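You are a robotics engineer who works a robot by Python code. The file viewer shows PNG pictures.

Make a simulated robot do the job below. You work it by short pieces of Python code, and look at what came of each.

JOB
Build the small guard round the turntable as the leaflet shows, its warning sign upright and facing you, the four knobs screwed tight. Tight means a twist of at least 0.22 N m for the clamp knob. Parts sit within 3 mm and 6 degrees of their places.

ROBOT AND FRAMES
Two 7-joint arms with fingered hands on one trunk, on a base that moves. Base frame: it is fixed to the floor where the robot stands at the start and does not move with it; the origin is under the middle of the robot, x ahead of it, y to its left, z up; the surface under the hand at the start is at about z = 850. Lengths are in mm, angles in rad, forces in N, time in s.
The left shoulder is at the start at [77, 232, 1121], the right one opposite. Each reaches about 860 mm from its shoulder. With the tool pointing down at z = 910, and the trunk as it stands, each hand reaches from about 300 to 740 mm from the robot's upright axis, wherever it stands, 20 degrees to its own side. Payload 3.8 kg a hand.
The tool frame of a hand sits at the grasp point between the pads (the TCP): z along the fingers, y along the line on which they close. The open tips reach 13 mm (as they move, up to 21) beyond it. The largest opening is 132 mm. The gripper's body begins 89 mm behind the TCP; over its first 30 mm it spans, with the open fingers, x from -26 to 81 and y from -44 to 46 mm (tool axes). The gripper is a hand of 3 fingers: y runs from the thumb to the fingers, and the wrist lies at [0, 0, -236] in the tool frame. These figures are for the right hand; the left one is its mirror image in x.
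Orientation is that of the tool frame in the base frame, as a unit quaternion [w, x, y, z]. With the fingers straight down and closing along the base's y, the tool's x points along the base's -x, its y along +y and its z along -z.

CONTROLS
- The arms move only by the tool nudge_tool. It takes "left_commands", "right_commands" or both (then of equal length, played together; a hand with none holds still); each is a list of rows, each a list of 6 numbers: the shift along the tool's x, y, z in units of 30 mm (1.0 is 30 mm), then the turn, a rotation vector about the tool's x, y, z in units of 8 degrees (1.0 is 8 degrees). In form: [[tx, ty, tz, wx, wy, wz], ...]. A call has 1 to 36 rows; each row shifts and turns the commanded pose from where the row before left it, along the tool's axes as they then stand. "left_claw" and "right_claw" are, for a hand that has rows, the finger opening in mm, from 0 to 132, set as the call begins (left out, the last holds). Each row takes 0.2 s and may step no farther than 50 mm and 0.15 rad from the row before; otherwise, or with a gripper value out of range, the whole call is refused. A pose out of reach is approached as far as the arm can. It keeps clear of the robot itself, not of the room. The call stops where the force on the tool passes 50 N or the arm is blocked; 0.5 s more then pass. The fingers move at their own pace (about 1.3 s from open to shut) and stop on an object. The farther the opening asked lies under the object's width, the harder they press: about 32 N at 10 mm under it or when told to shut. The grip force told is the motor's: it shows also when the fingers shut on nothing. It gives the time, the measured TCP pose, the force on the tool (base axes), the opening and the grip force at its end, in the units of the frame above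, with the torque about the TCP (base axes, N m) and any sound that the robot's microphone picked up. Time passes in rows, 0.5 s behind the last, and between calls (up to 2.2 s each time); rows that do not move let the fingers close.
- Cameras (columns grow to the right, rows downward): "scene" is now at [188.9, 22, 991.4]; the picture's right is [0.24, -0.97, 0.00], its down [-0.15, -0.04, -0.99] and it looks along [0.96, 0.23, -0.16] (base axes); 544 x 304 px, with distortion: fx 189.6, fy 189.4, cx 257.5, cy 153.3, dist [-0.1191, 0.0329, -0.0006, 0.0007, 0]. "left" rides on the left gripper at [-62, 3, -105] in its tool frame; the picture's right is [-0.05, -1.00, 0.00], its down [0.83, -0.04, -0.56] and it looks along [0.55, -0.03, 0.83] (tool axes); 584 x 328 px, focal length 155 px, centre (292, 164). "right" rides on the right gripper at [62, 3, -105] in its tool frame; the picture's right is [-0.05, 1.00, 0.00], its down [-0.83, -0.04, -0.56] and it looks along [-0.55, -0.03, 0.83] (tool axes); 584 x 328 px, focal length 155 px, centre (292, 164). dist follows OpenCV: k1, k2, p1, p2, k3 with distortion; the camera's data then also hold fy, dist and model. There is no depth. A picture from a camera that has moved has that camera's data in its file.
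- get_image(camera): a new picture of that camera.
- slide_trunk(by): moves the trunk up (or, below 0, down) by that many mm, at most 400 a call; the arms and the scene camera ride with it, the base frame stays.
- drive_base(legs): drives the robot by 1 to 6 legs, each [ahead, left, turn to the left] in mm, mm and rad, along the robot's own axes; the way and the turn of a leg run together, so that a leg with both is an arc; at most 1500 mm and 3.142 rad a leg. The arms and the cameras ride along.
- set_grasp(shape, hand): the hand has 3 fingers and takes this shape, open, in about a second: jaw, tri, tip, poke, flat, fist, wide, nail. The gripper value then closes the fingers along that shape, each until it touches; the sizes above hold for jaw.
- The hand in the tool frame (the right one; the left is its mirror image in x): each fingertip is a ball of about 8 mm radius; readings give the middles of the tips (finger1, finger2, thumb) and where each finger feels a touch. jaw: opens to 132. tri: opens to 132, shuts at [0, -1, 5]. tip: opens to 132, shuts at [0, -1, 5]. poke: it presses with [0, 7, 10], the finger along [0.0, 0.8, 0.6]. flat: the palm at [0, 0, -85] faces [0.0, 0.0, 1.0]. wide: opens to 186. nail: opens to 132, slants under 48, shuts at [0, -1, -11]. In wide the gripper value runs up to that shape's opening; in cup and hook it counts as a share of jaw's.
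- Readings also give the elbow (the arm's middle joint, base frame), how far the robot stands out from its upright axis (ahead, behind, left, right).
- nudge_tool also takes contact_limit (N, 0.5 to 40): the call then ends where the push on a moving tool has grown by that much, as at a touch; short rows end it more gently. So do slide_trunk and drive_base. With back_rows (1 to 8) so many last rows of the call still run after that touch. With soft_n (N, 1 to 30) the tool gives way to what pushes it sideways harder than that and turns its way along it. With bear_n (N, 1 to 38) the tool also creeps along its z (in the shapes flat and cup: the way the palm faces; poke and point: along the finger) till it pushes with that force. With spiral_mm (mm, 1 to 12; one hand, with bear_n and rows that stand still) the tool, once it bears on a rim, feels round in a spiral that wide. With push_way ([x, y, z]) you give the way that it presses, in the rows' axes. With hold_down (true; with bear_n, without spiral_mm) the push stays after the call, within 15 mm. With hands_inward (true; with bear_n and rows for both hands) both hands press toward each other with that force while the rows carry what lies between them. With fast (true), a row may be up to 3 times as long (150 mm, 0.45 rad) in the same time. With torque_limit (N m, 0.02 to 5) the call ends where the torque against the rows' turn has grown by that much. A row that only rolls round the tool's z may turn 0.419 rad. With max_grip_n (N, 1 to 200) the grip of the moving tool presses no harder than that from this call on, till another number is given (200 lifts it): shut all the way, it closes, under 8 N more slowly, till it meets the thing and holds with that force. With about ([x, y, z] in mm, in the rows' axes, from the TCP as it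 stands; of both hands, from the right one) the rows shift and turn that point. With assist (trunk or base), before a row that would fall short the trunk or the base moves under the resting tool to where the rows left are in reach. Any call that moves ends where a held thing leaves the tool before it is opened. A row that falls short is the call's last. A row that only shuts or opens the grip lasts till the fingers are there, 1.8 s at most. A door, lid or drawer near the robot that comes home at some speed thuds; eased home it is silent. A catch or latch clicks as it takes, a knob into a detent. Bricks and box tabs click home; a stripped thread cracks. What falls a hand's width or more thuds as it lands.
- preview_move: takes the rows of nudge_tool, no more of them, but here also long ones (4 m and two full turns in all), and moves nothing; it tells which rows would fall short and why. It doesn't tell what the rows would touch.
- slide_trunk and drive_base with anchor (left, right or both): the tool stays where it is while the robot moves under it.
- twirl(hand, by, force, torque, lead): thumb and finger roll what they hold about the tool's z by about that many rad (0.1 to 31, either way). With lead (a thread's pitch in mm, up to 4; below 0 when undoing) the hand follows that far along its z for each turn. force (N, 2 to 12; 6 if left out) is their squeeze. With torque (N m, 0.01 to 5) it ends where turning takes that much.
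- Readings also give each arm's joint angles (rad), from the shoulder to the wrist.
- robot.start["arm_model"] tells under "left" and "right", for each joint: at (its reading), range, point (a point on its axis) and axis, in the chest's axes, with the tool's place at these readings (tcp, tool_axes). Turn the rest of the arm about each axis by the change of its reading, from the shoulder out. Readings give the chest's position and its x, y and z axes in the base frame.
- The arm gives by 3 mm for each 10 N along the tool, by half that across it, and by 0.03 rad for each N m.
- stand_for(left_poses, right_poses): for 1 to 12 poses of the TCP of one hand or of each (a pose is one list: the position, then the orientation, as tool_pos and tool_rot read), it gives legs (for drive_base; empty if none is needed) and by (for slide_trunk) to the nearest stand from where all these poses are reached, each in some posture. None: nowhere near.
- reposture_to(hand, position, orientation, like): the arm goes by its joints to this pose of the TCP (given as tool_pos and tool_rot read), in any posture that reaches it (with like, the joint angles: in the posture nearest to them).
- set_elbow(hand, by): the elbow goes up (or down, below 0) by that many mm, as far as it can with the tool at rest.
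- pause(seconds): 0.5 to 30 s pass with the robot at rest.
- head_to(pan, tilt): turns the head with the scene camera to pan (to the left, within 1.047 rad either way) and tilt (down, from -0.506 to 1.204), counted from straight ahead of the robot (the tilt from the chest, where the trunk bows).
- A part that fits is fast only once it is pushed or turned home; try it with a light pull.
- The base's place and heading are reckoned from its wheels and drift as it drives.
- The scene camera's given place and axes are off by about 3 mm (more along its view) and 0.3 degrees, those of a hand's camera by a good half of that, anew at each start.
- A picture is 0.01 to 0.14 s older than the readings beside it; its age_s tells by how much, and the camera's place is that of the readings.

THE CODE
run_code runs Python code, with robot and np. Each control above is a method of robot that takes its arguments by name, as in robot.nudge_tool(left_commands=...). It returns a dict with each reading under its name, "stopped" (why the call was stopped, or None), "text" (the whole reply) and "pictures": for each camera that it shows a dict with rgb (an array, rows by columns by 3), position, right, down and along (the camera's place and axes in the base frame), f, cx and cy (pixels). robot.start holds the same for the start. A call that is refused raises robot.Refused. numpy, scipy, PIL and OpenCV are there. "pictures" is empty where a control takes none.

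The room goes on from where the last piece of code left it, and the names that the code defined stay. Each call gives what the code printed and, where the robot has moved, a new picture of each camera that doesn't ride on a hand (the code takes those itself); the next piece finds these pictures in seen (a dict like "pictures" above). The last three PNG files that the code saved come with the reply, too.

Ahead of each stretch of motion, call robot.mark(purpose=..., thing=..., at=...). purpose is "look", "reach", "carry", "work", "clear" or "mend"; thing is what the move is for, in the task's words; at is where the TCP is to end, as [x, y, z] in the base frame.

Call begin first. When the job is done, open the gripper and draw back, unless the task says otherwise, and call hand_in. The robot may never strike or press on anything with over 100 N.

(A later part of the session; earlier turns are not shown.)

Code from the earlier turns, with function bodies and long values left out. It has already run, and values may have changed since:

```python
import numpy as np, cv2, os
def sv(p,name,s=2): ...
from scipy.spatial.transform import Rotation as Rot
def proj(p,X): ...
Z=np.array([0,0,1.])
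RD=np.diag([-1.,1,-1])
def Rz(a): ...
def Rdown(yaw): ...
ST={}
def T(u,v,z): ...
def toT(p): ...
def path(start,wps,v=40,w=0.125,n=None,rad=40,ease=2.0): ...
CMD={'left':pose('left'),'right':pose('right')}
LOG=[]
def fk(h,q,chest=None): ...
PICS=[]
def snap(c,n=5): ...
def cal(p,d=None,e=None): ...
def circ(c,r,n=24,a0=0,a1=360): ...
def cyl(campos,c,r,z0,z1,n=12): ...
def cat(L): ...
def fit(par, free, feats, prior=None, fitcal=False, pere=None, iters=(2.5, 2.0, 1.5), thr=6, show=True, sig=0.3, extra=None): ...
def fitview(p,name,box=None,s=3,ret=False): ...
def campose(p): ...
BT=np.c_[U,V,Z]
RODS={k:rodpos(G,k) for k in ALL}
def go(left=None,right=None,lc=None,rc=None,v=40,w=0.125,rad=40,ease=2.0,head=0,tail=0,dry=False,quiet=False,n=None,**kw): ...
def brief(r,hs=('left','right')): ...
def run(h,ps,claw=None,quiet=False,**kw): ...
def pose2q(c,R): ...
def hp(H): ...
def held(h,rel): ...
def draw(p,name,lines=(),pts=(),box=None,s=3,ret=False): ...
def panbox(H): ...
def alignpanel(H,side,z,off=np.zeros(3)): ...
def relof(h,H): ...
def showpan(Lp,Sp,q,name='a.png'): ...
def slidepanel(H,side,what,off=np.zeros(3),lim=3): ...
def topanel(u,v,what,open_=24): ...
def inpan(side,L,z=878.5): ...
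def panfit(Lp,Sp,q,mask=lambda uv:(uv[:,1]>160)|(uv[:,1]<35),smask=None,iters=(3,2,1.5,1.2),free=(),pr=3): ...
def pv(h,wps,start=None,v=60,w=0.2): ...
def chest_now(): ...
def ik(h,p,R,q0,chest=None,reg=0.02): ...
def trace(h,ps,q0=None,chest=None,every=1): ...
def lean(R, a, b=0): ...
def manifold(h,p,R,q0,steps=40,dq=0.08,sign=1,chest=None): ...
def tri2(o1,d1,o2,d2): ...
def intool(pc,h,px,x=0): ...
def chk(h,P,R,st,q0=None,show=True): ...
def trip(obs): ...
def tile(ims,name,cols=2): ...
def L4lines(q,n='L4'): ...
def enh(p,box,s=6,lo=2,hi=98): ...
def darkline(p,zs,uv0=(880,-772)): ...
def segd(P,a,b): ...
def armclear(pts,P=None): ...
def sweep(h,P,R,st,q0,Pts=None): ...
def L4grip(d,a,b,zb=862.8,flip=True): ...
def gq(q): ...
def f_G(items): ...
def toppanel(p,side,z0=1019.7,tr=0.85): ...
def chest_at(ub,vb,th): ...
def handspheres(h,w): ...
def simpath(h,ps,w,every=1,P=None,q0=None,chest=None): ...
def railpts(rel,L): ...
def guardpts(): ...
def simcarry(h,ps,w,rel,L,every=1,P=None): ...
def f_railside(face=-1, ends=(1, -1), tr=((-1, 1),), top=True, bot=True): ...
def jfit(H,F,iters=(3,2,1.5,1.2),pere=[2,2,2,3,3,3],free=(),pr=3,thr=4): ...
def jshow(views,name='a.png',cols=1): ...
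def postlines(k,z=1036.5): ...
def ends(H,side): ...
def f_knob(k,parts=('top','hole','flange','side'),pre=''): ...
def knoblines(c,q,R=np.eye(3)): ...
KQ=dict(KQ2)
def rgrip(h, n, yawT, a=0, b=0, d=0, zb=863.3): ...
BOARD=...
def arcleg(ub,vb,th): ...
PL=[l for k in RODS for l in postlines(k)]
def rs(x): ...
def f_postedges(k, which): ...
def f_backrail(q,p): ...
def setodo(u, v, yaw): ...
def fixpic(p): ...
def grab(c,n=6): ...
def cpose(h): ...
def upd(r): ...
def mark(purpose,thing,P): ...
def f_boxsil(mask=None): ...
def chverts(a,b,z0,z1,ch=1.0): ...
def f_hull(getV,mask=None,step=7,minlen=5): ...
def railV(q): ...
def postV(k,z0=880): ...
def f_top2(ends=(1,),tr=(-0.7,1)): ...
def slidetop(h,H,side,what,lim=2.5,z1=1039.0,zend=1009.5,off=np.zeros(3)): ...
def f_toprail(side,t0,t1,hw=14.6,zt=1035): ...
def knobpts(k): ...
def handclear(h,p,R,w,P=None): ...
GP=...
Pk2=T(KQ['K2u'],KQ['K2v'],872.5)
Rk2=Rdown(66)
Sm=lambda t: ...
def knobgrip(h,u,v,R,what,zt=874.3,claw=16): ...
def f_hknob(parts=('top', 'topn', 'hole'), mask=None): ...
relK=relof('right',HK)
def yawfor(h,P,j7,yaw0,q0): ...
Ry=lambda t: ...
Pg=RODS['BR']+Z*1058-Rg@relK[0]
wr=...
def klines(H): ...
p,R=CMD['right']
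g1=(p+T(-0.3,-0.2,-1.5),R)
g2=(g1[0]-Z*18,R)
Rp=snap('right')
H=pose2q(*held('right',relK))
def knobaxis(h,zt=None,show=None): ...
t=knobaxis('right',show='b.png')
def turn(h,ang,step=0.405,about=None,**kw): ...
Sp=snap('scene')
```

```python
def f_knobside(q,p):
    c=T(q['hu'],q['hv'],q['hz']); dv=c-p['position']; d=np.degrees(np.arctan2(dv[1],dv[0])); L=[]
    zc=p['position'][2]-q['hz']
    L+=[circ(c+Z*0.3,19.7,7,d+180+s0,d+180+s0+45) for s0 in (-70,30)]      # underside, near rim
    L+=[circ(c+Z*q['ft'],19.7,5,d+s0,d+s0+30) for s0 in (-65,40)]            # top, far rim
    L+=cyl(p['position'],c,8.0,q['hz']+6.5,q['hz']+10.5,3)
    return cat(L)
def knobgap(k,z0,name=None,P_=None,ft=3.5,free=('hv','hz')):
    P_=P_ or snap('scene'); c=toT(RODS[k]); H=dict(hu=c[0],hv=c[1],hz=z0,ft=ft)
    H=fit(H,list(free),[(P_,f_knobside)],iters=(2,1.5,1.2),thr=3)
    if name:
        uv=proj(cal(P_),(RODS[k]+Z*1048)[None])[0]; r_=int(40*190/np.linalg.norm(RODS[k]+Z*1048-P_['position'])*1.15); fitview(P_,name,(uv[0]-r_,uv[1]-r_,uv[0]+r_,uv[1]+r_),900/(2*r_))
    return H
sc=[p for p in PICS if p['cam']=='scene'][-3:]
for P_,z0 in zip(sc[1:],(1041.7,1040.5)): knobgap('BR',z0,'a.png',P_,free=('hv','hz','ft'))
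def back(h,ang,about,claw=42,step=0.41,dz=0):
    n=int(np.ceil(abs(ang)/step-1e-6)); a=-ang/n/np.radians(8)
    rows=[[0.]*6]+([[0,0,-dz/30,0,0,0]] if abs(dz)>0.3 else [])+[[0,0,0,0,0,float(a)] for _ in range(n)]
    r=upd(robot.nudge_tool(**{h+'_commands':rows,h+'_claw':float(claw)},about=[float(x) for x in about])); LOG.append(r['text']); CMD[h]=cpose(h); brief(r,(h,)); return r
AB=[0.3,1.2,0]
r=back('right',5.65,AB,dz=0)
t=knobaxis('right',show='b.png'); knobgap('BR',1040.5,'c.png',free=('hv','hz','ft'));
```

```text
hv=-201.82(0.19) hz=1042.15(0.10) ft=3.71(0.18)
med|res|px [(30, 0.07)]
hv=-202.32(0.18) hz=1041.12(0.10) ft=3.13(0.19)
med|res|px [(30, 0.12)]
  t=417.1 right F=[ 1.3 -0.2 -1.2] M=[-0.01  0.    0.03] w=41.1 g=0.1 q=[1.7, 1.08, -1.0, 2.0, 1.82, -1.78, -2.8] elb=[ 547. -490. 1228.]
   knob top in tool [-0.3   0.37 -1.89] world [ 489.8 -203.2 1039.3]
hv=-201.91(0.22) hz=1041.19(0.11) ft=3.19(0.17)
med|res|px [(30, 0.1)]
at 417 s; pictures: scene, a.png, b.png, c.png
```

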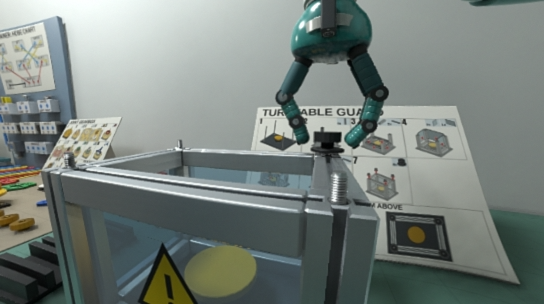

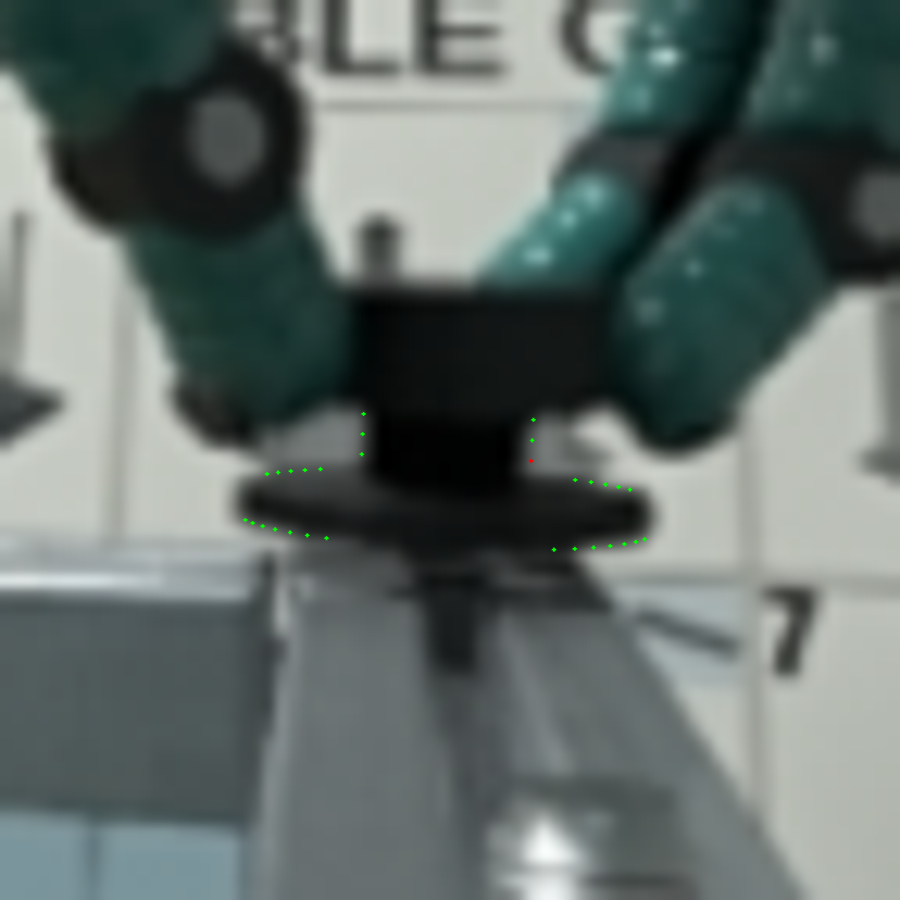

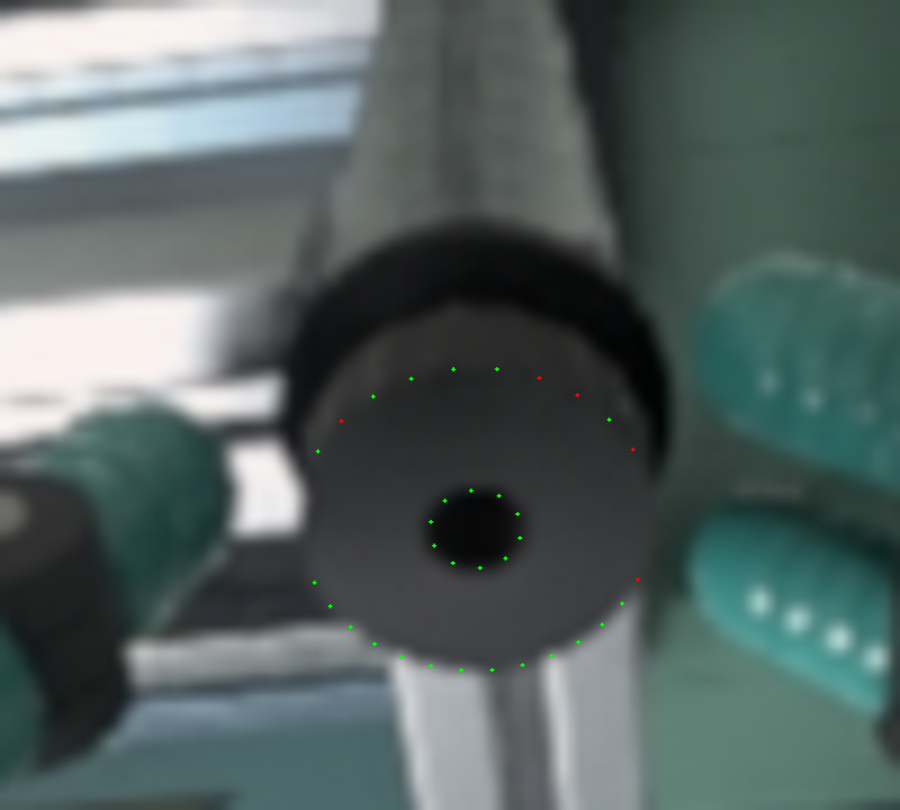

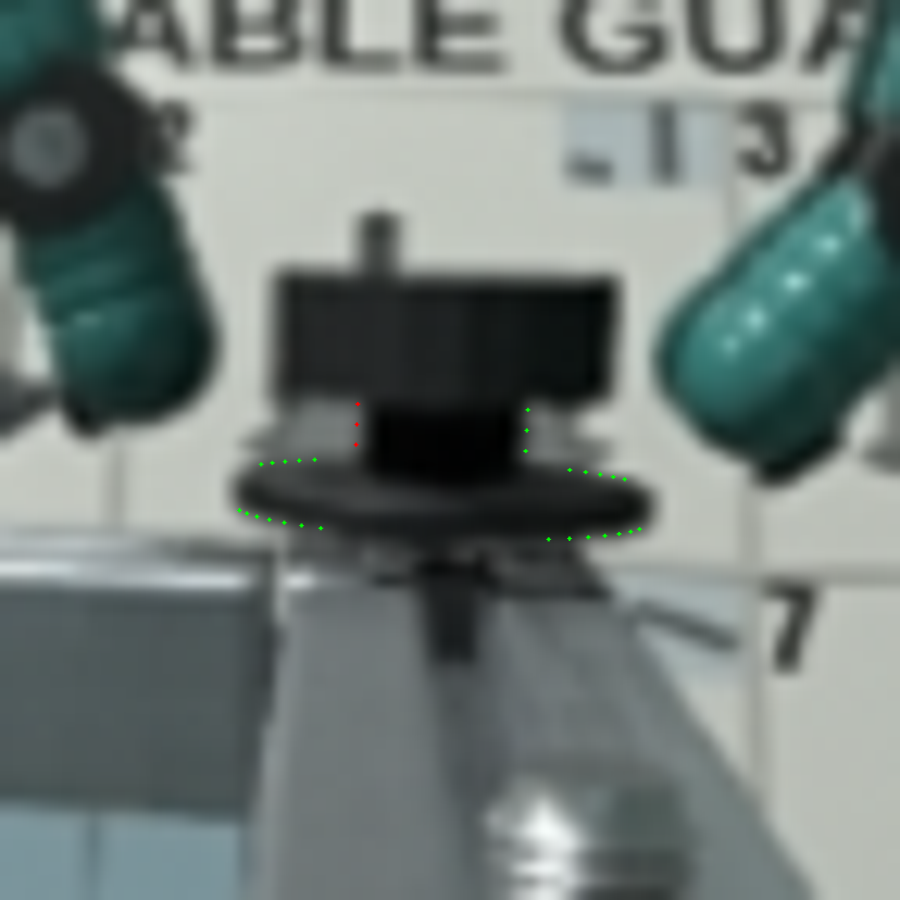

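```python
import inspect
print(LOG[-2]); print(LOG[-1])
P_=snap('scene'); sv(P_,'sc.png') if 'sv' in globals() else None
H=knobgap('BR',1041.2,'gap.png',P_=P_,free=('hv','hz','ft')); print(H)
t=knobaxis('right',show='ax.png')
```

```text
clock: 412.8
left_tool_pos: [206.4, 336.8, 1108.4]
left_tool_rot: [-0.002, -0.25, 0.968, -0.001]
left_ft_force: [-0.3, -0.5, -0.1]
left_ft_torque: [-0.01, -0.03, -0.01]
left_gripper_width: 131.5
left_grip_force: 0.1
left_shape: tri
left_fingertips: [[-12.2, 73.4, 5.1], [12.3, 72.9, 6.5], [0.3, -74.8, 4.4]]
left_joint angles: [1.696, 1.422, -1.047, 1.656, -1.316, 1.848, -1.258]
left_elbow: [-67.1, 252.9, 1254.2]
right_tool_pos: [533.4, -21.5, 1062.0]
right_tool_rot: [0.0, 0.895, 0.447, 0.0]
right_ft_force: [-4.1, 0.4, 2.3]
right_ft_torque: [-0.03, 0.02, 0.05]
right_gripper_width: 25.9
right_grip_force: 32.5
right_shape: tri
right_fingertips: [[11.7, 18.1, 3.7], [-12.3, 19.0, 3.9], [-0.2, -18.3, 2.5]]
right_touch: [[9.0, 13.4, 4.8], [-9.4, 14.1, 3.7], [0.3, -13.5, 2.6]]
right_joint angles: [2.021, 1.166, -1.426, 2.009, 1.948, -1.518, 2.777]
right_elbow: [668.7, -289.5, 1301.2]
right joints allow a turn about the tool's z of: [0.175, -5.76]
trunk travel left (down, up): [-461.0, 20.0]
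robot x, y, heading: [166.7, -235.7, 0.872]
stands out: [551.0, 280.0, 561.0, 487.0]
chest position: [166.5, -235.5, 1165.7]
chest axes: [[0.6269, 0.7482, -0.217], [-0.7666, 0.6422, -0.0003], [0.1391, 0.1666, 0.9762]]
head pan, tilt: [-0.199, 0.15]
clock: 417.1
left_tool_pos: [206.2, 337.1, 1110.3]
left_tool_rot: [-0.001, -0.25, 0.968, -0.001]
left_ft_force: [-0.2, 0.3, 0.2]
left_ft_torque: [0.0, -0.01, 0.0]
left_gripper_width: 131.5
left_grip_force: 0.0
left_shape: tri
left_fingertips: [[-12.2, 73.4, 5.1], [12.3, 72.9, 6.5], [0.3, -74.8, 4.4]]
left_joint angles: [1.7, 1.424, -1.045, 1.658, -1.314, 1.85, -1.257]
left_elbow: [-67.1, 252.9, 1254.2]
right_tool_pos: [533.8, -22.6, 1061.9]
right_tool_rot: [0.001, 0.989, 0.149, 0.0]
right_ft_force: [1.3, 0.3, -1.2]
right_ft_torque: [-0.01, 0.0, 0.03]
right_gripper_width: 41.1
right_grip_force: 0.1
right_shape: tri
right_fingertips: [[12.2, 27.9, 4.5], [-12.1, 29.4, 5.7], [-0.2, -30.0, 3.8]]
right_joint angles: [1.702, 1.077, -1.0, 2.0, 1.819, -1.778, -2.798]
right_elbow: [687.0, -273.4, 1228.4]
right joints allow a turn about the tool's z of: [5.934, -0.175]
trunk travel left (down, up): [-461.0, 20.0]
robot x, y, heading: [166.8, -235.7, 0.872]
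stands out: [551.0, 280.0, 560.0, 488.0]
chest position: [167.2, -234.7, 1165.8]
chest axes: [[0.6265, 0.7478, -0.2195], [-0.7665, 0.6422, 0.0], [0.141, 0.1682, 0.9756]]
head pan, tilt: [-0.199, 0.15]
hv=-201.93(0.23) hz=1041.19(0.11) ft=3.19(0.17)
med|res|px [(30, 0.1)]
{'hu': np.float64(489.37181358528125), 'hv': np.float64(-201.92503643589515), 'hz': np.float64(1041.1862175456254), 'ft': np.float64(3.193301893768188)}
   knob top in tool [-0.49  0.29 -1.66] world [ 489.6 -203.1 1039.1]
at 417 s; pictures: sc.png, gap.png, ax.png
```

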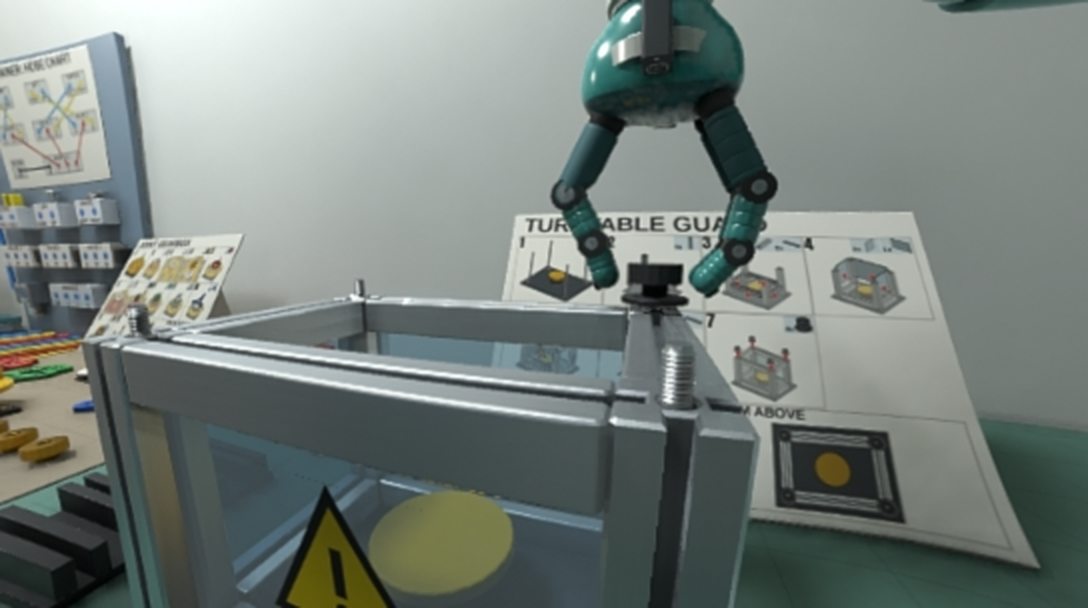

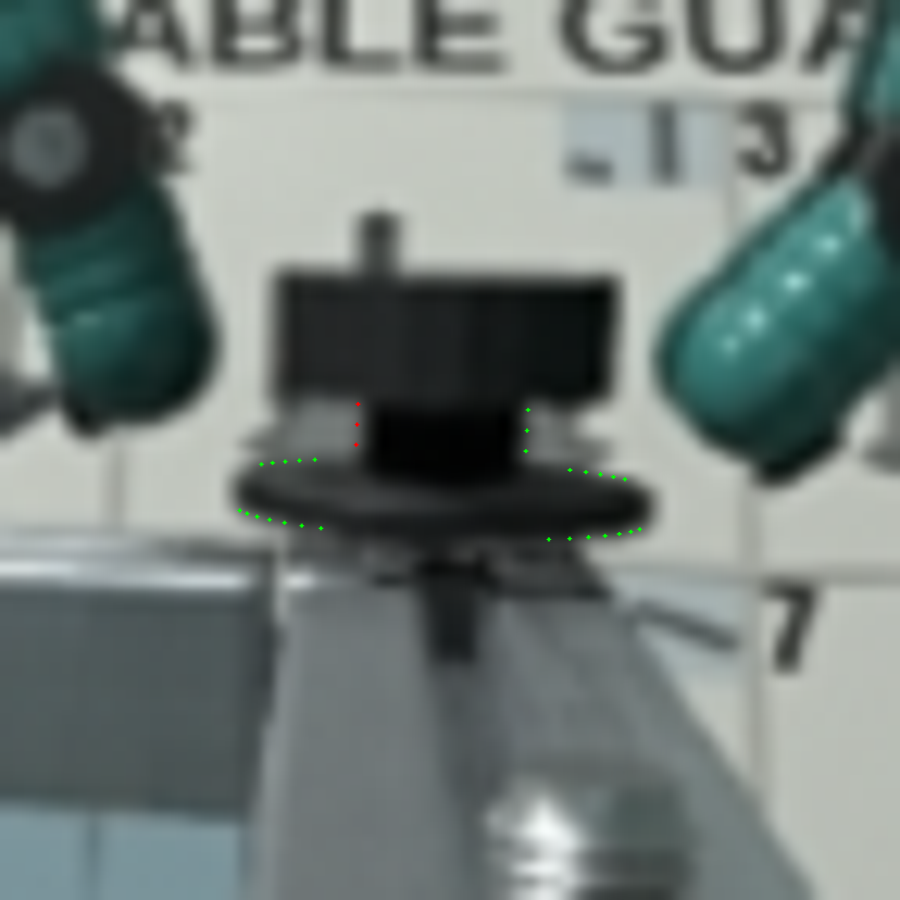

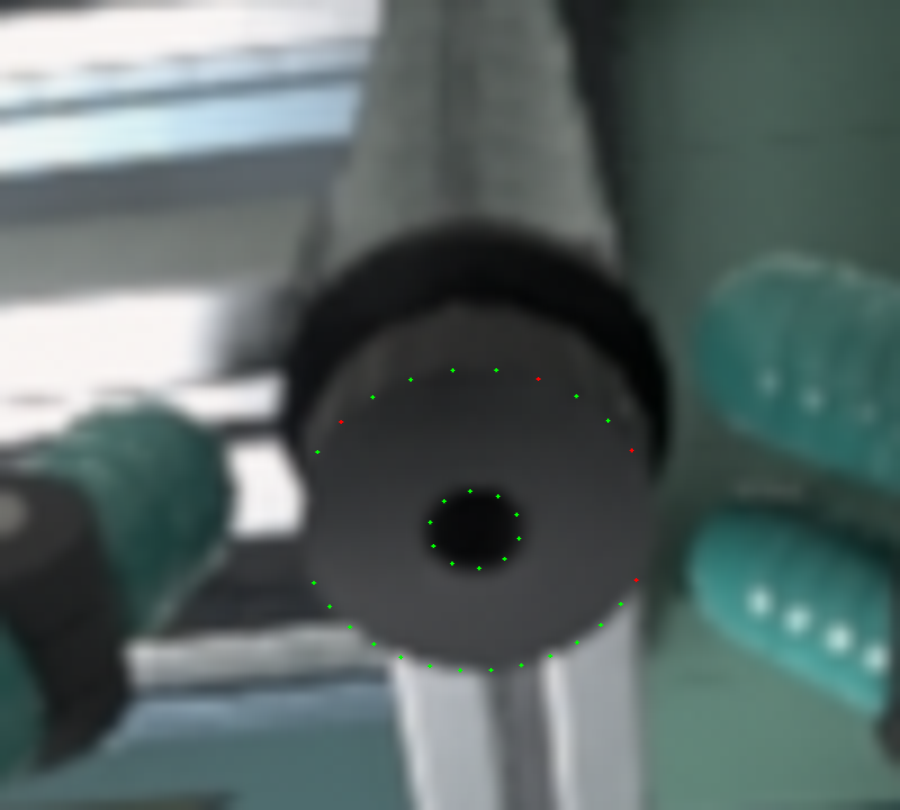

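```python
def stroke(h,segs,about=AB,claw=16,close=True,**kw):
    rows=[[0.]*6] if close else []
    for ang,step in segs:
        n=int(np.ceil(abs(ang)/step-1e-6)); a=ang/n/np.radians(8)
        rows+=[[0,0,0,0,0,float(a)] for _ in range(n)]
    args={h+'_commands':rows,'about':[float(x) for x in about]}
    if close: args[h+'_claw']=float(claw)
    j0=ST[h+'_joint angles'][6]; z0=cpose(h)[0][2]; R0=cpose(h)[1]
    r=upd(robot.nudge_tool(**args,**kw)); LOG.append(r['text']); CMD[h]=cpose(h); brief(r,(h,))
    print('   stopped',r['stopped'],'| j7 turned %.2f rad, dz %.2f, at'%(abs(r[h+'_joint angles'][6]-j0),CMD[h][0][2]-z0),toT(CMD[h][0]).round(1),'tilt',np.degrees(toT(CMD[h][1][:,2])[:2]).round(2),'tips',r[h+'_fingertips']); return r
mark("work","clamp knob",CMD['right'][0]-Z*1.1)
r=stroke('right',[(5.65,0.405)],bear_n=2,torque_limit=0.15)
H=knobgap('BR',1040.1,'gap.png',free=('hv','hz','ft'))
```

```text
t=422.5 right F=[-2.9  3.1  1.6] M=[-0.04 -0.01  0.03] w=26.1 g=31.9 q=[1.94, 1.16, -1.33, 2.02, 1.91, -1.56, 2.8] elb=[ 528. -495. 1287.]
    > right_touch: [[7.7, 15.5, 3.7], [-9.9, 15.1, 4.1], [1.4, -14.5, 2.9]]
   stopped None | j7 turned 5.60 rad, dz -2.38, at [ 489.4 -201.5 1058.6] tilt [0.11 0.24] tips [[12.4, 19.7, 3.1], [-12.3, 19.1, 3.9], [0.2, -20.0, 2.6]]
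hv=-202.50(0.19) hz=1040.09(0.12) ft=2.85(0.18)
med|res|px [(28, 0.07)]
at 422 s; pictures: scene, gap.png
```

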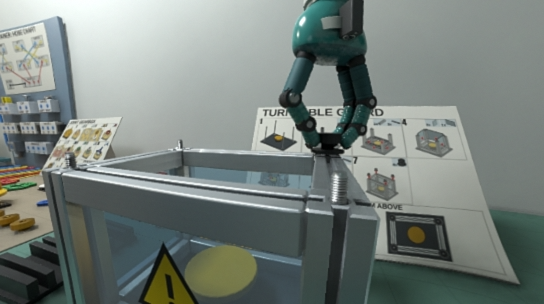

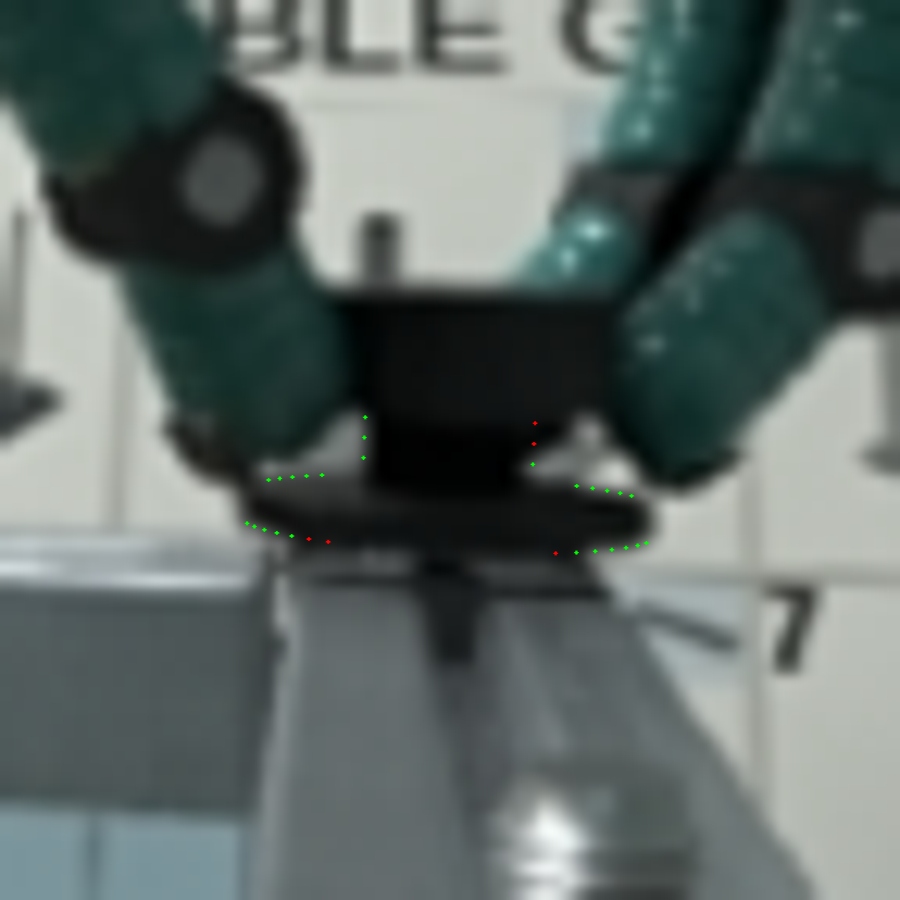

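```python
def back(h,ang,about=AB,claw=42,step=0.41,shift=np.zeros(3)):
    # open, wind the wrist back, and shift (base frame) on the way
    n=int(np.ceil(abs(ang)/step-1e-6)); a=-ang/n
    R=CMD[h][1]; rows=[[0.]*6]
    for i in range(n):
        d=R.T@np.array(shift)/n/30
        rows.append([float(d[0]),float(d[1]),float(d[2]),0,0,float(a/np.radians(8))]); R=R@Rot.from_rotvec([0,0,a]).as_matrix()
    r=upd(robot.nudge_tool(**{h+'_commands':rows,h+'_claw':float(claw)},about=[float(x) for x in about])); LOG.append(r['text']); CMD[h]=cpose(h); brief(r,(h,)); print('   at',toT(CMD[h][0]).round(1)); return r
def stroke(h,segs,about=AB,claw=16,close=True,lead=1.25,**kw):
    rows=[[0.]*6] if close else []
    for ang,step in segs:
        n=int(np.ceil(abs(ang)/step-1e-6)); a=ang/n
        rows+=[[0,0,float(a/2/np.pi*lead/30),0,0,float(a/np.radians(8))] for _ in range(n)]
    args={h+'_commands':rows,'about':[float(x) for x in about]}
    if close: args[h+'_claw']=float(claw)
    j0=ST[h+'_joint angles'][6]; z0=cpose(h)[0][2]; R0=cpose(h)[1]
    r=upd(robot.nudge_tool(**args,**kw)); LOG.append(r['text']); CMD[h]=cpose(h); brief(r,(h,))
    print('   stopped',r['stopped'],'| j7 turned %.2f rad, dz %.2f, at'%(abs(r[h+'_joint angles'][6]-j0),CMD[h][0][2]-z0),toT(CMD[h][0]).round(1),'tilt',np.degrees(toT(CMD[h][1][:,2])[:2]).round(2),'tips',r[h+'_fingertips']); return r
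mark("work","clamp knob",CMD['right'][0]+Z*1.2)
r=back('right',5.65,shift=Z*2.0)
t=knobaxis('right')
```

```text
t=426.8 right F=[ 0.3 -0.4  0. ] M=[-0.03 -0.02  0.01] w=43.6 g=0.0 q=[1.7, 1.07, -1.0, 2.0, 1.81, -1.78, -2.8] elb=[ 545. -488. 1229.]
   at [ 490.3 -201.4 1059.3]
   knob top in tool [-0.37  0.56 -2.34] world [ 489.9 -201.9 1038.2]
at 427 s; pictures: scene
```

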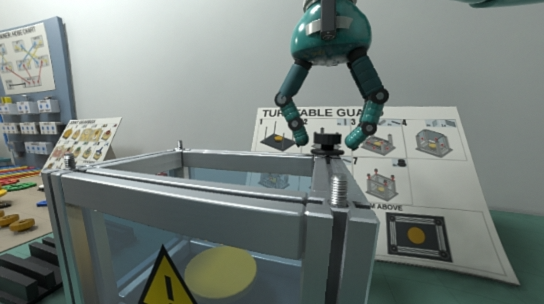

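```python
r=stroke('right',[(5.65,0.405)],torque_limit=0.15)
H=knobgap('BR',1039.0,'gap.png',free=('hv','hz','ft'))
```

```text
t=430.9 right F=[ 2.6  2.2 -0.3] M=[-0.08 -0.    0.06] w=26.5 g=32.0 q=[2.08, 1.17, -1.52, 2.01, 1.96, -1.46, 2.76] elb=[ 519. -500. 1316.]
    > right_touch: [[8.1, 14.1, 4.2], [-9.6, 16.3, 3.8], [-1.4, -14.1, 3.4]]
   stopped None | j7 turned 5.56 rad, dz -2.65, at [ 490.6 -200.9 1056.7] tilt [0.04 0.11] tips [[11.0, 17.1, 3.2], [-11.9, 20.3, 4.6], [0.0, -20.4, 3.3]]
hv=-202.33(0.18) hz=1038.51(0.10) ft=3.33(0.17)
med|res|px [(29, 0.08)]
at 431 s; pictures: scene, gap.png
```

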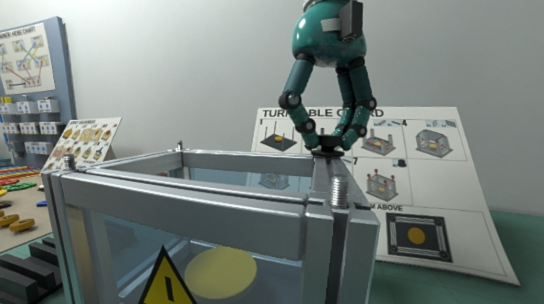

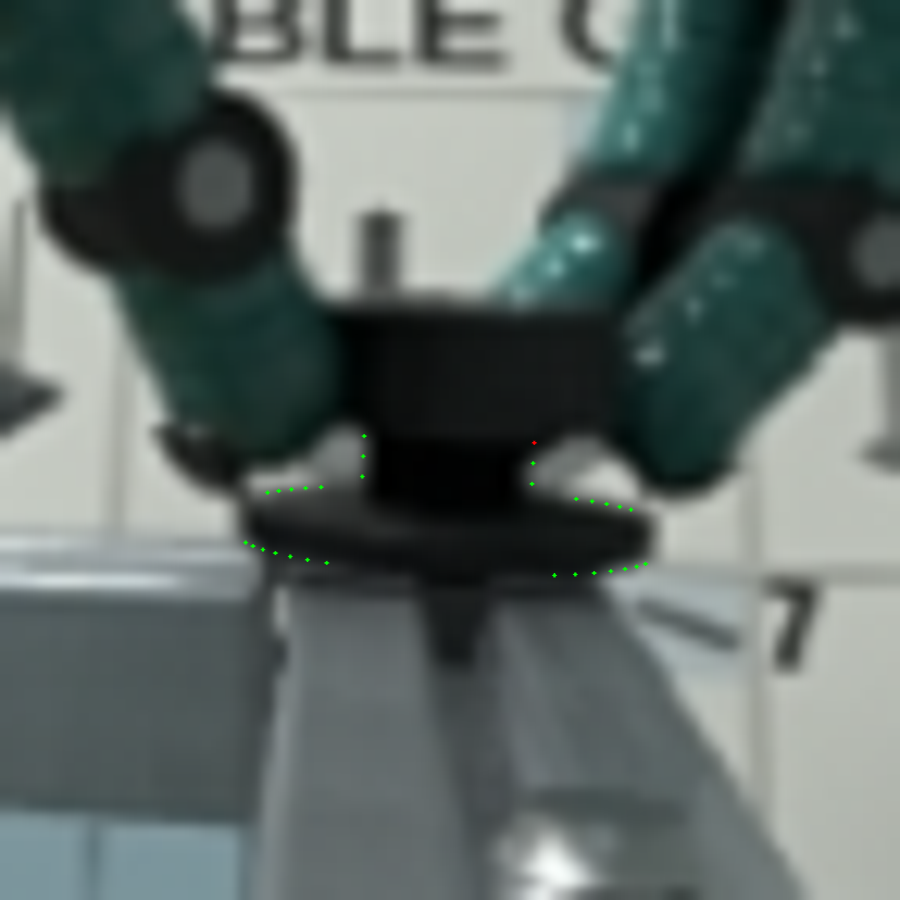

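```python
r=back('right',5.6,shift=Z*2.6+T(489.6,-202.3,0)-T(490.6,-200.9,0))
t=knobaxis('right')
r=stroke('right',[(5.65,0.405)],torque_limit=0.15,max_grip_n=14)
H=knobgap('BR',1037.6,'gap.png',free=('hv','hz','ft'))
```

```text
t=435.2 right F=[-0.3  0.   0.1] M=[-0.03  0.01  0.01] w=40.0 g=0.0 q=[1.7, 1.08, -1.0, 2.0, 1.82, -1.78, -2.75] elb=[ 545. -488. 1229.]
   at [ 488.5 -202.2 1061.2]
   knob top in tool [ 1.55 -0.52 -1.47] world [ 490.1 -201.9 1039.2]
  t=439.1 right F=[-0.8  3.2  0.4] M=[ 0.01 -0.03  0.06] w=25.8 g=13.7 q=[2.1, 1.17, -1.53, 2.02, 1.97, -1.46, 2.81] elb=[ 520. -499. 1316.]
    > right_touch: [[8.7, 13.6, 4.9], [-7.7, 14.6, 4.1], [0.2, -14.0, 3.0]]
   stopped None | j7 turned 5.56 rad, dz -3.20, at [ 487.7 -201.4 1058. ] tilt [-0.09 -0.07] tips [[11.8, 19.4, 4.8], [-12.2, 19.2, 3.9], [0.1, -21.1, 2.8]]
hv=-202.16(0.20) hz=1037.54(0.12) ft=3.43(0.17)
med|res|px [(30, 0.1)]
at 439 s; pictures: scene, gap.png
```

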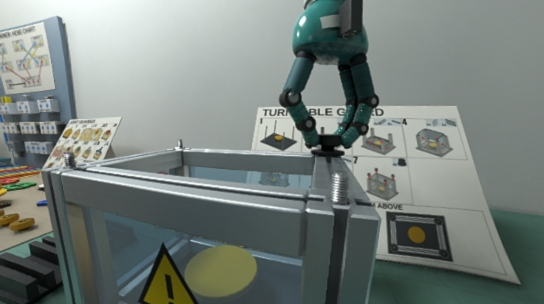

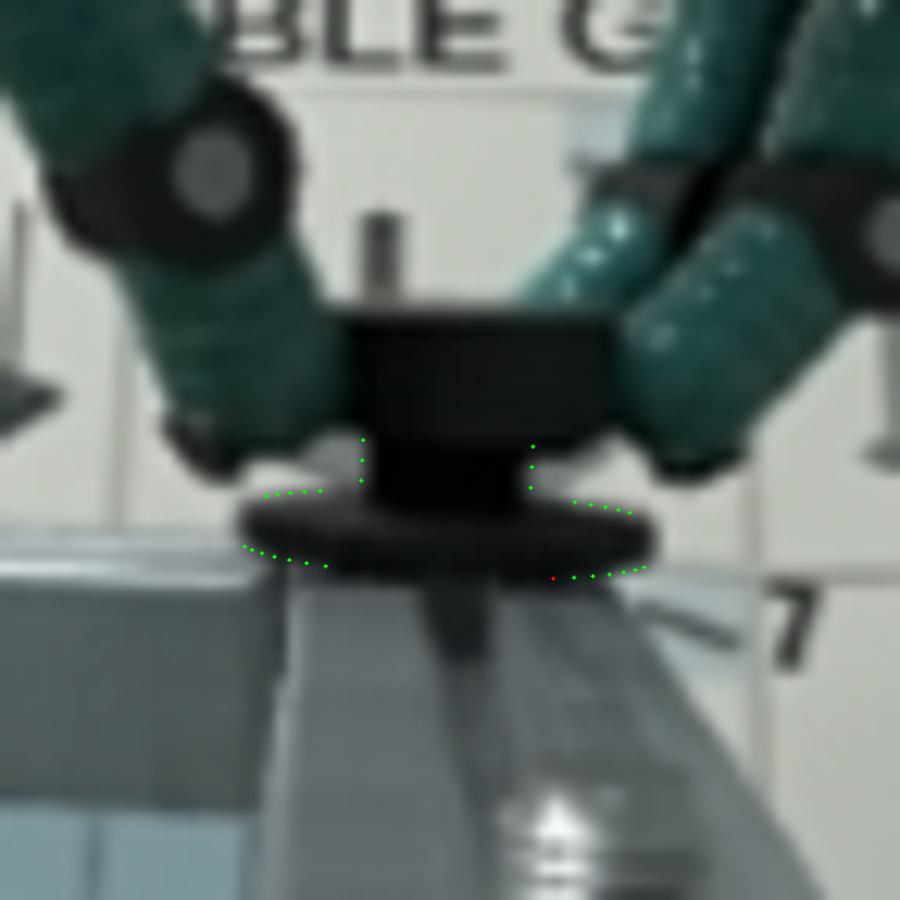

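```python
r=back('right',5.65,shift=T(489.6,-202.3,1058.7)-CMD['right'][0])
t=knobaxis('right')
r=stroke('right',[(5.65,0.25)],torque_limit=0.12,max_grip_n=14)
H=knobgap('BR',1036.8,'gap.png',free=('hv','hz','ft'))
```

```text
t=443.3 right F=[ 0.5 -0.3 -0.1] M=[ 0.01  0.04 -0.02] w=41.6 g=0.2 q=[1.7, 1.08, -1.0, 2.0, 1.82, -1.77, -2.75] elb=[ 544. -488. 1227.]
   at [ 491.2 -202.6 1060.1]
   knob top in tool [-0.08 -1.15 -1.86] world [ 491.2 -201.4 1038.4]
  t=447.5 right F=[-1.1  2.7 -0.6] M=[ 0.05 -0.05 -0.03] w=25.2 g=14.0 q=[1.9, 1.16, -1.27, 2.02, 1.9, -1.59, 0.59] elb=[ 536. -501. 1274.]
    > right_touch: [[8.1, 13.6, 4.4], [-9.1, 14.2, 4.6], [-0.2, -13.7, 2.5]]
    > stopped in row 16 (right hand): the torque grew by the amount asked; the commanded pose is now the measured one
   stopped stopped in row 16 (right hand): the torque grew by the amount asked; the commanded pose is now the measured one | j7 turned 3.34 rad, dz -1.38, at [ 488.7 -203.2 1058.7] tilt [-0.19  0.3 ] tips [[12.2, 18.7, 5.4], [-11.9, 20.5, 5.7], [0.8, -20.4, 3.5]]
hv=-201.96(0.18) hz=1036.79(0.13) ft=3.60(0.18)
med|res|px [(30, 0.11)]
at 447 s; pictures: scene, gap.png
```

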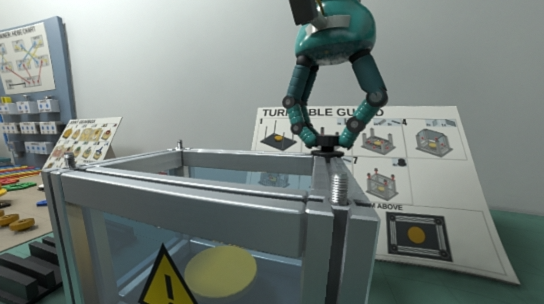

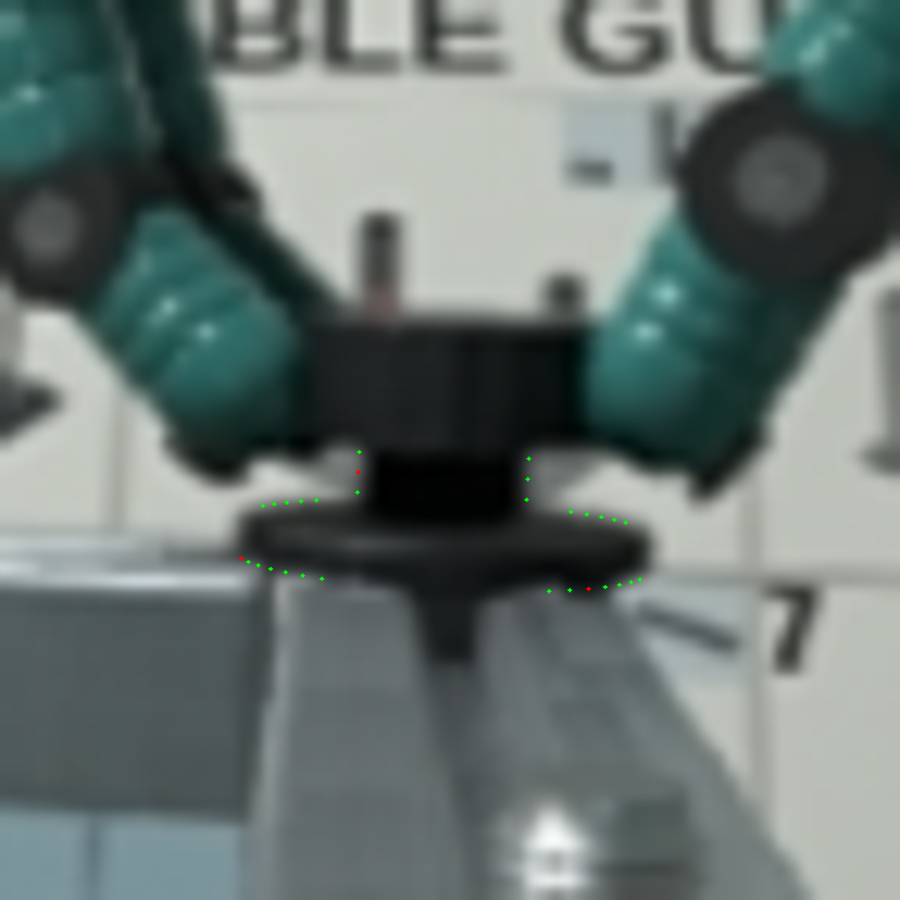

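```python
mark("work","clamp knob",CMD['right'][0])
r=stroke('right',[(1.2,0.04)],torque_limit=0.36,max_grip_n=200,lead=0)
print(r['text'][-600:])
```

```text
t=451.0 right F=[-0.3  0.3  0.5] M=[ 0.07 -0.03  0.31] w=25.3 g=28.2 q=[1.91, 1.16, -1.29, 2.03, 1.9, -1.59, 0.83] elb=[ 536. -498. 1280.]
    > right_touch: [[8.9, 14.1, 4.8], [-10.2, 15.5, 4.8], [0.2, -14.5, 2.8]]
    > stopped in row 8 (right hand): the torque grew by the amount asked; the commanded pose is now the measured one
   stopped stopped in row 8 (right hand): the torque grew by the amount asked; the commanded pose is now the measured one | j7 turned 0.24 rad, dz -0.42, at [ 487.3 -203.8 1058.3] tilt [0.22 0.03] tips [[11.7, 18.1, 4.6], [-11.9, 20.5, 5.7], [0.8, -20.4, 3.5]]
], [0.2, -14.5, 2.8]]
right_joint angles: [1.908, 1.157, -1.286, 2.026, 1.899, -1.588, 0.829]
right_elbow: [679.2, -285.3, 1280.2]
right joints allow a turn about the tool's z of: [2.269, -3.84]
trunk travel left (down, up): [-461.0, 21.0]
robot x, y, heading: [166.8, -235.8, 0.872]
stands out: [551.0, 280.0, 561.0, 489.0]
chest position: [166.9, -234.7, 1165.9]
chest axes: [[0.6267, 0.7479, -0.2188], [-0.7665, 0.6423, -0.0001], [0.1404, 0.1677, 0.9758]]
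head pan, tilt: [-0.199, 0.15]
stopped in row 8 (right hand): the torque grew by the amount asked; the commanded pose is now the measured one
at 451 s; pictures: scene
```

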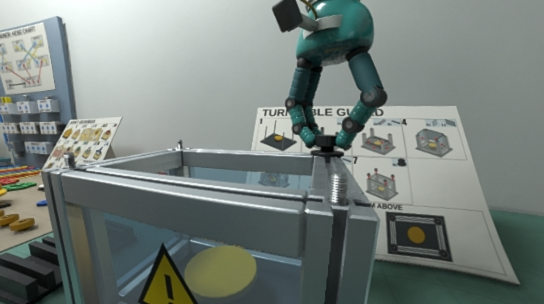

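```python
print(KQ, toT(Pk2), relK)
for h in ('left','right'): 
    p,R=cpose(h); print(h,toT(p).round(1),toT(R[:,0]).round(2),toT(R[:,1]).round(2),ST[h+'_joint angles'])
```

```text
{'kz': np.float64(873.8443069812529), 'kr': np.float64(15.48833440723785), 'khr': np.float64(3.996661767200164), 'fz': 851, 'fr': np.float64(20.093487176793914), 'gz': 861, 'K1u': np.float64(547.3785916689907), 'K1v': np.float64(133.0530347507624), 'K2u': np.float64(570.7021847058212), 'K2v': np.float64(17.103214105218335), 'K3u': np.float64(478.21552543751204), 'K3v': np.float64(-405.4167087313572), 'K4u': 741.0, 'K4v': -652.7} [570.70218471  17.10321411 872.5       ] (array([-0.87898202,  1.54702964, 23.54432664]), array([[-0.65735188, -0.75313278,  0.02606755],
       [-0.75286948,  0.65784153,  0.0207864 ],
       [-0.03280324, -0.00596148, -0.99944405]]))
left [ 304.8  247.9 1109. ] [-0.99 -0.16  0.  ] [-0.16  0.99 -0.  ] [1.7, 1.424, -1.047, 1.658, -1.316, 1.85, -1.258]
right [ 487.3 -203.8 1058.3] [-0.84  0.55 -0.  ] [0.55 0.84 0.  ] [1.908, 1.157, -1.286, 2.026, 1.899, -1.588, 0.829]
at 451 s; pictures: none, as the robot has not moved
```

```python
def yawof(R):
    x=(R@RD.T); return np.degrees(np.arctan2(x[1,0],x[0,0]))
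yR=yawof(CMD['right'][1]); yL=yawof(CMD['left'][1]); print(yR,yL, yawof(Rk2))
Pk3=T(KQ['K3u'],KQ['K3v'],872.5)
qr=np.array(ST['right_joint angles'])
for j in (0.8,0,-0.5,-1.0):
    y,q=yawfor('right',Pk3,j,yR,qr); print(j,round(y),q.round(2))
print(GP.shape,BOARD.shape)
```

```text
-11.998166434789342 30.197852691419303 66.0
0.8 -22 [ 1.45  1.72 -1.58  2.46  1.41 -1.14  0.8 ]
0 24 [ 1.47  1.72 -1.6   2.46  1.41 -1.13  0.  ]
-0.5 52 [ 1.48  1.72 -1.61  2.46  1.41 -1.13 -0.5 ]
-1.0 81 [ 1.48  1.72 -1.62  2.46  1.41 -1.13 -1.  ]
(1252, 3) (1860, 3)
at 451 s; pictures: none, as the robot has not moved
```

```python
Rk3=Rdown(40)
WL=[(T(540,130,1085),Rk2,70),(T(578,35,985),Rk2,30),(Pk2+Z*42,Rk2)]
pr=CMD['right'][0]
WR=[(pr+Z*45,CMD['right'][1],25),(T(480,-345,1085),Rdown(20),70),(T(478,-403,985),Rk3,40),(Pk3+Z*42,Rk3)]
ALLP=np.vstack([BOARD,GP])
n=max(len(path(CMD['left'],WL)),len(path(CMD['right'],WR))); print(n)
simpath('left',path(CMD['left'],WL,n=n),46,P=ALLP)
simpath('right',path(CMD['right'],WR,n=n),46,P=ALLP)
go(left=WL,right=WR,dry=True)
```

```text
14
0 [ 313.  243. 1108.] err 0 j4 1.64 {'obs': 175, 'back': 489, 'right': 958, 'table': 244} arm 295 elb [  29.  263. 1257.]
1 [ 340.  230. 1106.] err 0 j4 1.60 {'obs': 163, 'back': 464, 'right': 945, 'table': 241} arm 284 elb [  55.  259. 1255.]
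2 [ 374.  213. 1102.] err 0 j4 1.52 {'obs': 147, 'back': 432, 'right': 929, 'table': 237} arm 272 elb [  91.  250. 1254.]
3 [ 409.  195. 1098.] err 0 j4 1.42 {'obs': 132, 'back': 399, 'right': 914, 'table': 234} arm 259 elb [ 125.  237. 1253.]
4 [ 444.  178. 1095.] err 0 j4 1.31 {'obs': 116, 'back': 368, 'right': 899, 'table': 230} arm 246 elb [ 159.  219. 1253.]
5 [ 479.  160. 1091.] err 0 j4 1.17 {'obs': 102, 'back': 337, 'right': 884, 'table': 227} arm 230 elb [ 192.  195. 1253.]
6 [ 512.  141. 1083.] err 0 j4 1.02 {'obs': 90, 'back': 309, 'right': 868, 'table': 219} arm 214 elb [ 222.  168. 1251.]
7 [ 537.  118. 1068.] err 0 j4 0.91 {'obs': 79, 'back': 286, 'right': 847, 'table': 203} arm 193 elb [ 245.  142. 1244.]
8 [ 555.   92. 1045.] err 0 j4 0.86 {'obs': 67, 'back': 269, 'right': 821, 'table': 180} arm 167 elb [ 261.  123. 1233.]
9 [ 566.   66. 1017.] err 0 j4 0.85 {'obs': 48, 'back': 258, 'right': 795, 'table': 153} arm 140 elb [ 272.  109. 1219.]
10 [575.  41. 988.] err 0 j4 0.83 {'obs': 33, 'back': 249, 'right': 770, 'table': 124} arm 115 elb [ 281.   95. 1204.]
11 [575.  27. 952.] err 0 j4 0.87 {'obs': 22, 'back': 249, 'right': 756, 'table': 88} arm 86 elb [ 283.   93. 1185.]
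12 [572.  20. 924.] err 0 j4 0.90 {'obs': 14, 'back': 252, 'right': 749, 'table': 59} arm 62 elb [ 282.   94. 1170.]
13 [571.  17. 914.] err 0 j4 0.91 {'obs': 11, 'back': 253, 'right': 746, 'table': 50} arm 55 elb [ 282.   94. 1165.]
0 [ 487. -204. 1067.] err 0 j4 2.02 {'obs': 19, 'back': 352, 'right': 518, 'table': 202} arm 163 elb [ 532. -499. 1283.]
1 [ 487. -207. 1092.] err 0 j4 1.99 {'obs': 38, 'back': 352, 'right': 516, 'table': 228} arm 188 elb [ 528. -501. 1294.]
2 [ 486. -224. 1100.] err 0 j4 2.02 {'obs': 38, 'back': 356, 'right': 496, 'table': 236} arm 198 elb [ 524. -518. 1296.]
3 [ 485. -250. 1097.] err 0 j4 2.09 {'obs': 36, 'back': 361, 'right': 467, 'table': 233} arm 199 elb [ 519. -544. 1292.]
4 [ 484. -277. 1094.] err 0 j4 2.16 {'obs': 48, 'back': 361, 'right': 438, 'table': 229} arm 202 elb [ 510. -572. 1289.]
5 [ 482. -302. 1089.] err 0 j4 2.22 {'obs': 61, 'back': 361, 'right': 412, 'table': 224} arm 207 elb [ 499. -599. 1286.]
6 [ 481. -325. 1080.] err 0 j4 2.27 {'obs': 75, 'back': 362, 'right': 389, 'table': 216} arm 209 elb [ 487. -622. 1283.]
7 [ 480. -348. 1065.] err 0 j4 2.33 {'obs': 88, 'back': 363, 'right': 365, 'table': 201} arm 210 elb [ 471. -646. 1279.]
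8 [ 479. -371. 1040.] err 0 j4 2.39 {'obs': 100, 'back': 364, 'right': 343, 'table': 176} arm 205 elb [ 453. -669. 1275.]
9 [ 479. -388. 1011.] err 0 j4 2.44 {'obs': 107, 'back': 365, 'right': 327, 'table': 146} arm 195 elb [ 440. -683. 1272.]
10 [ 478. -399.  982.] err 0 j4 2.47 {'obs': 117, 'back': 366, 'right': 318, 'table': 118} arm 186 elb [ 434. -690. 1268.]
11 [ 478. -404.  949.] err 0 j4 2.49 {'obs': 103, 'back': 366, 'right': 312, 'table': 84} arm 174 elb [ 437. -691. 1261.]
12 [ 478. -405.  923.] err 0 j4 2.49 {'obs': 90, 'back': 366, 'right': 311, 'table': 59} arm 163 elb [ 444. -687. 1253.]
13 [ 478. -405.  914.] err 0 j4 2.48 {'obs': 86, 'back': 366, 'right': 311, 'table': 50} arm 159 elb [ 446. -686. 1250.]
14 rows: every row is in reach
at 451 s; pictures: scene
```

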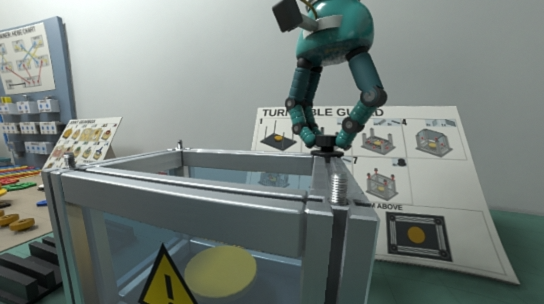

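```python
def elbowcircle(h,P,R,chest=None):
    q=np.array(ST[h+'_joint angles']); pts=fk(h,q,chest)[2]
    S=pts[1]; E=pts[3]; W=fk(h,q,chest)[0]-fk(h,q,chest)[1][:,2]*236
    a=np.linalg.norm(E-S); b=np.linalg.norm(W-E); W2=P-R[:,2]*236; d=np.linalg.norm(W2-S); e=(W2-S)/d
    x=(a*a-b*b+d*d)/(2*d); r=np.sqrt(max(a*a-x*x,0)); c=S+e*x
    n1=np.cross(e,Z); n1/=np.linalg.norm(n1); n2=np.cross(e,n1)
    C=np.array([toT(c+r*(np.cos(t)*n1+np.sin(t)*n2)) for t in np.linspace(0,2*np.pi,72)])
    return toT(S).round(),round(a),round(b),C[C[:,1].argmin()].round()
for z in (1085,985,914,872): print(z,elbowcircle('right',T(478,-405,z),Rk3))
print(ST['robot x, y, heading'],ST['stands out'])
```

```text
1085 (array([ 227., -457., 1183.]), 324, 299, array([ 419., -696., 1286.]))
985 (array([ 227., -457., 1183.]), 324, 299, array([ 438., -701., 1206.]))
914 (array([ 227., -457., 1183.]), 324, 299, array([ 439., -701., 1163.]))
872 (array([ 227., -457., 1183.]), 324, 299, array([ 429., -700., 1113.]))
[np.float64(166.14501858345315), np.float64(-231.8889972696946), np.float64(0.8925110606631141)] [551.0, 280.0, 561.0, 489.0]
at 451 s; pictures: none, as the robot has not moved
```

```python
pr,Rr=CMD['right']
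mark("clear","clamp knob",pr+Z*60)
r=go(right=[(pr+Z*60,Rz(15)@Rr)],rc=46,v=25,head=1)
leg=arcleg(-10,-130,8); print(leg)
for st in [(-10,-130,8)]:
    chk('left',Pk2,Rk2,st,q0=np.array(ST['left_joint angles'])); chk('left',T(547,133,872),Rdown(30),st,q0=np.array(ST['left_joint angles']))
    for k in ('BL','FL'): chk('left',RODS[k]*[1,1,0]+Z*1061,Rdown(30),st,q0=np.array(ST['left_joint angles']))
    chk('right',Pk3,Rk3,st,q0=np.array(ST['right_joint angles'])); chk('right',RODS['FR']*[1,1,0]+Z*1061,Rdown(30),st,q0=np.array(ST['right_joint angles']))
```

```text
right at [ 487.  -203.3 1118.1]  (goal-at [ 0.3 -0.4  0.2], rot [-0.21  0.01  0.5 ])
  t=453.3 right F=[ 0.1 -0.   0.8] M=[0.02 0.02 0.01] w=46.3 g=0.0 q=[1.98, 1.16, -1.19, 1.94, 1.99, -1.72, 0.56] elb=[ 527. -498. 1297.]
[-29.274269224998267, 165.687977314021, -0.38287491908077]
   left [571.  17. 872.] err 0 q=[ 1.62  0.47 -1.26  0.95 -1.66  1.49 -0.13] min j6 0.52 elbow [ 318.  175. 1136.]
   left [547. 133. 872.] err 0 q=[ 1.52  0.77 -1.24  1.18 -1.65  1.48 -0.84] min j6 0.53 elbow [ 283.  270. 1138.]
   left [ 488.   17. 1061.] err 0 q=[ 1.88  0.78 -1.22  1.43 -1.39  1.72 -0.47] min j6 0.29 elbow [ 293.  238. 1248.]
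   left [ 338.   16. 1061.] err 0 q=[ 1.93  1.03 -1.22  2.08 -1.23  1.6  -0.06] min j6 0.40 elbow [ 247.  300. 1277.]
   right [ 478. -405.  872.] err 0 q=[ 1.48  1.44 -1.47  1.86  1.61 -1.23 -1.02] min j4 0.65 elbow [ 277. -604. 1208.]
   right [ 339. -204. 1061.] err 0 q=[ 2.1   1.17 -1.43  2.22  2.   -1.45 -0.12] min j4 0.30 elbow [ 323. -501. 1320.]
at 453 s; pictures: scene
```

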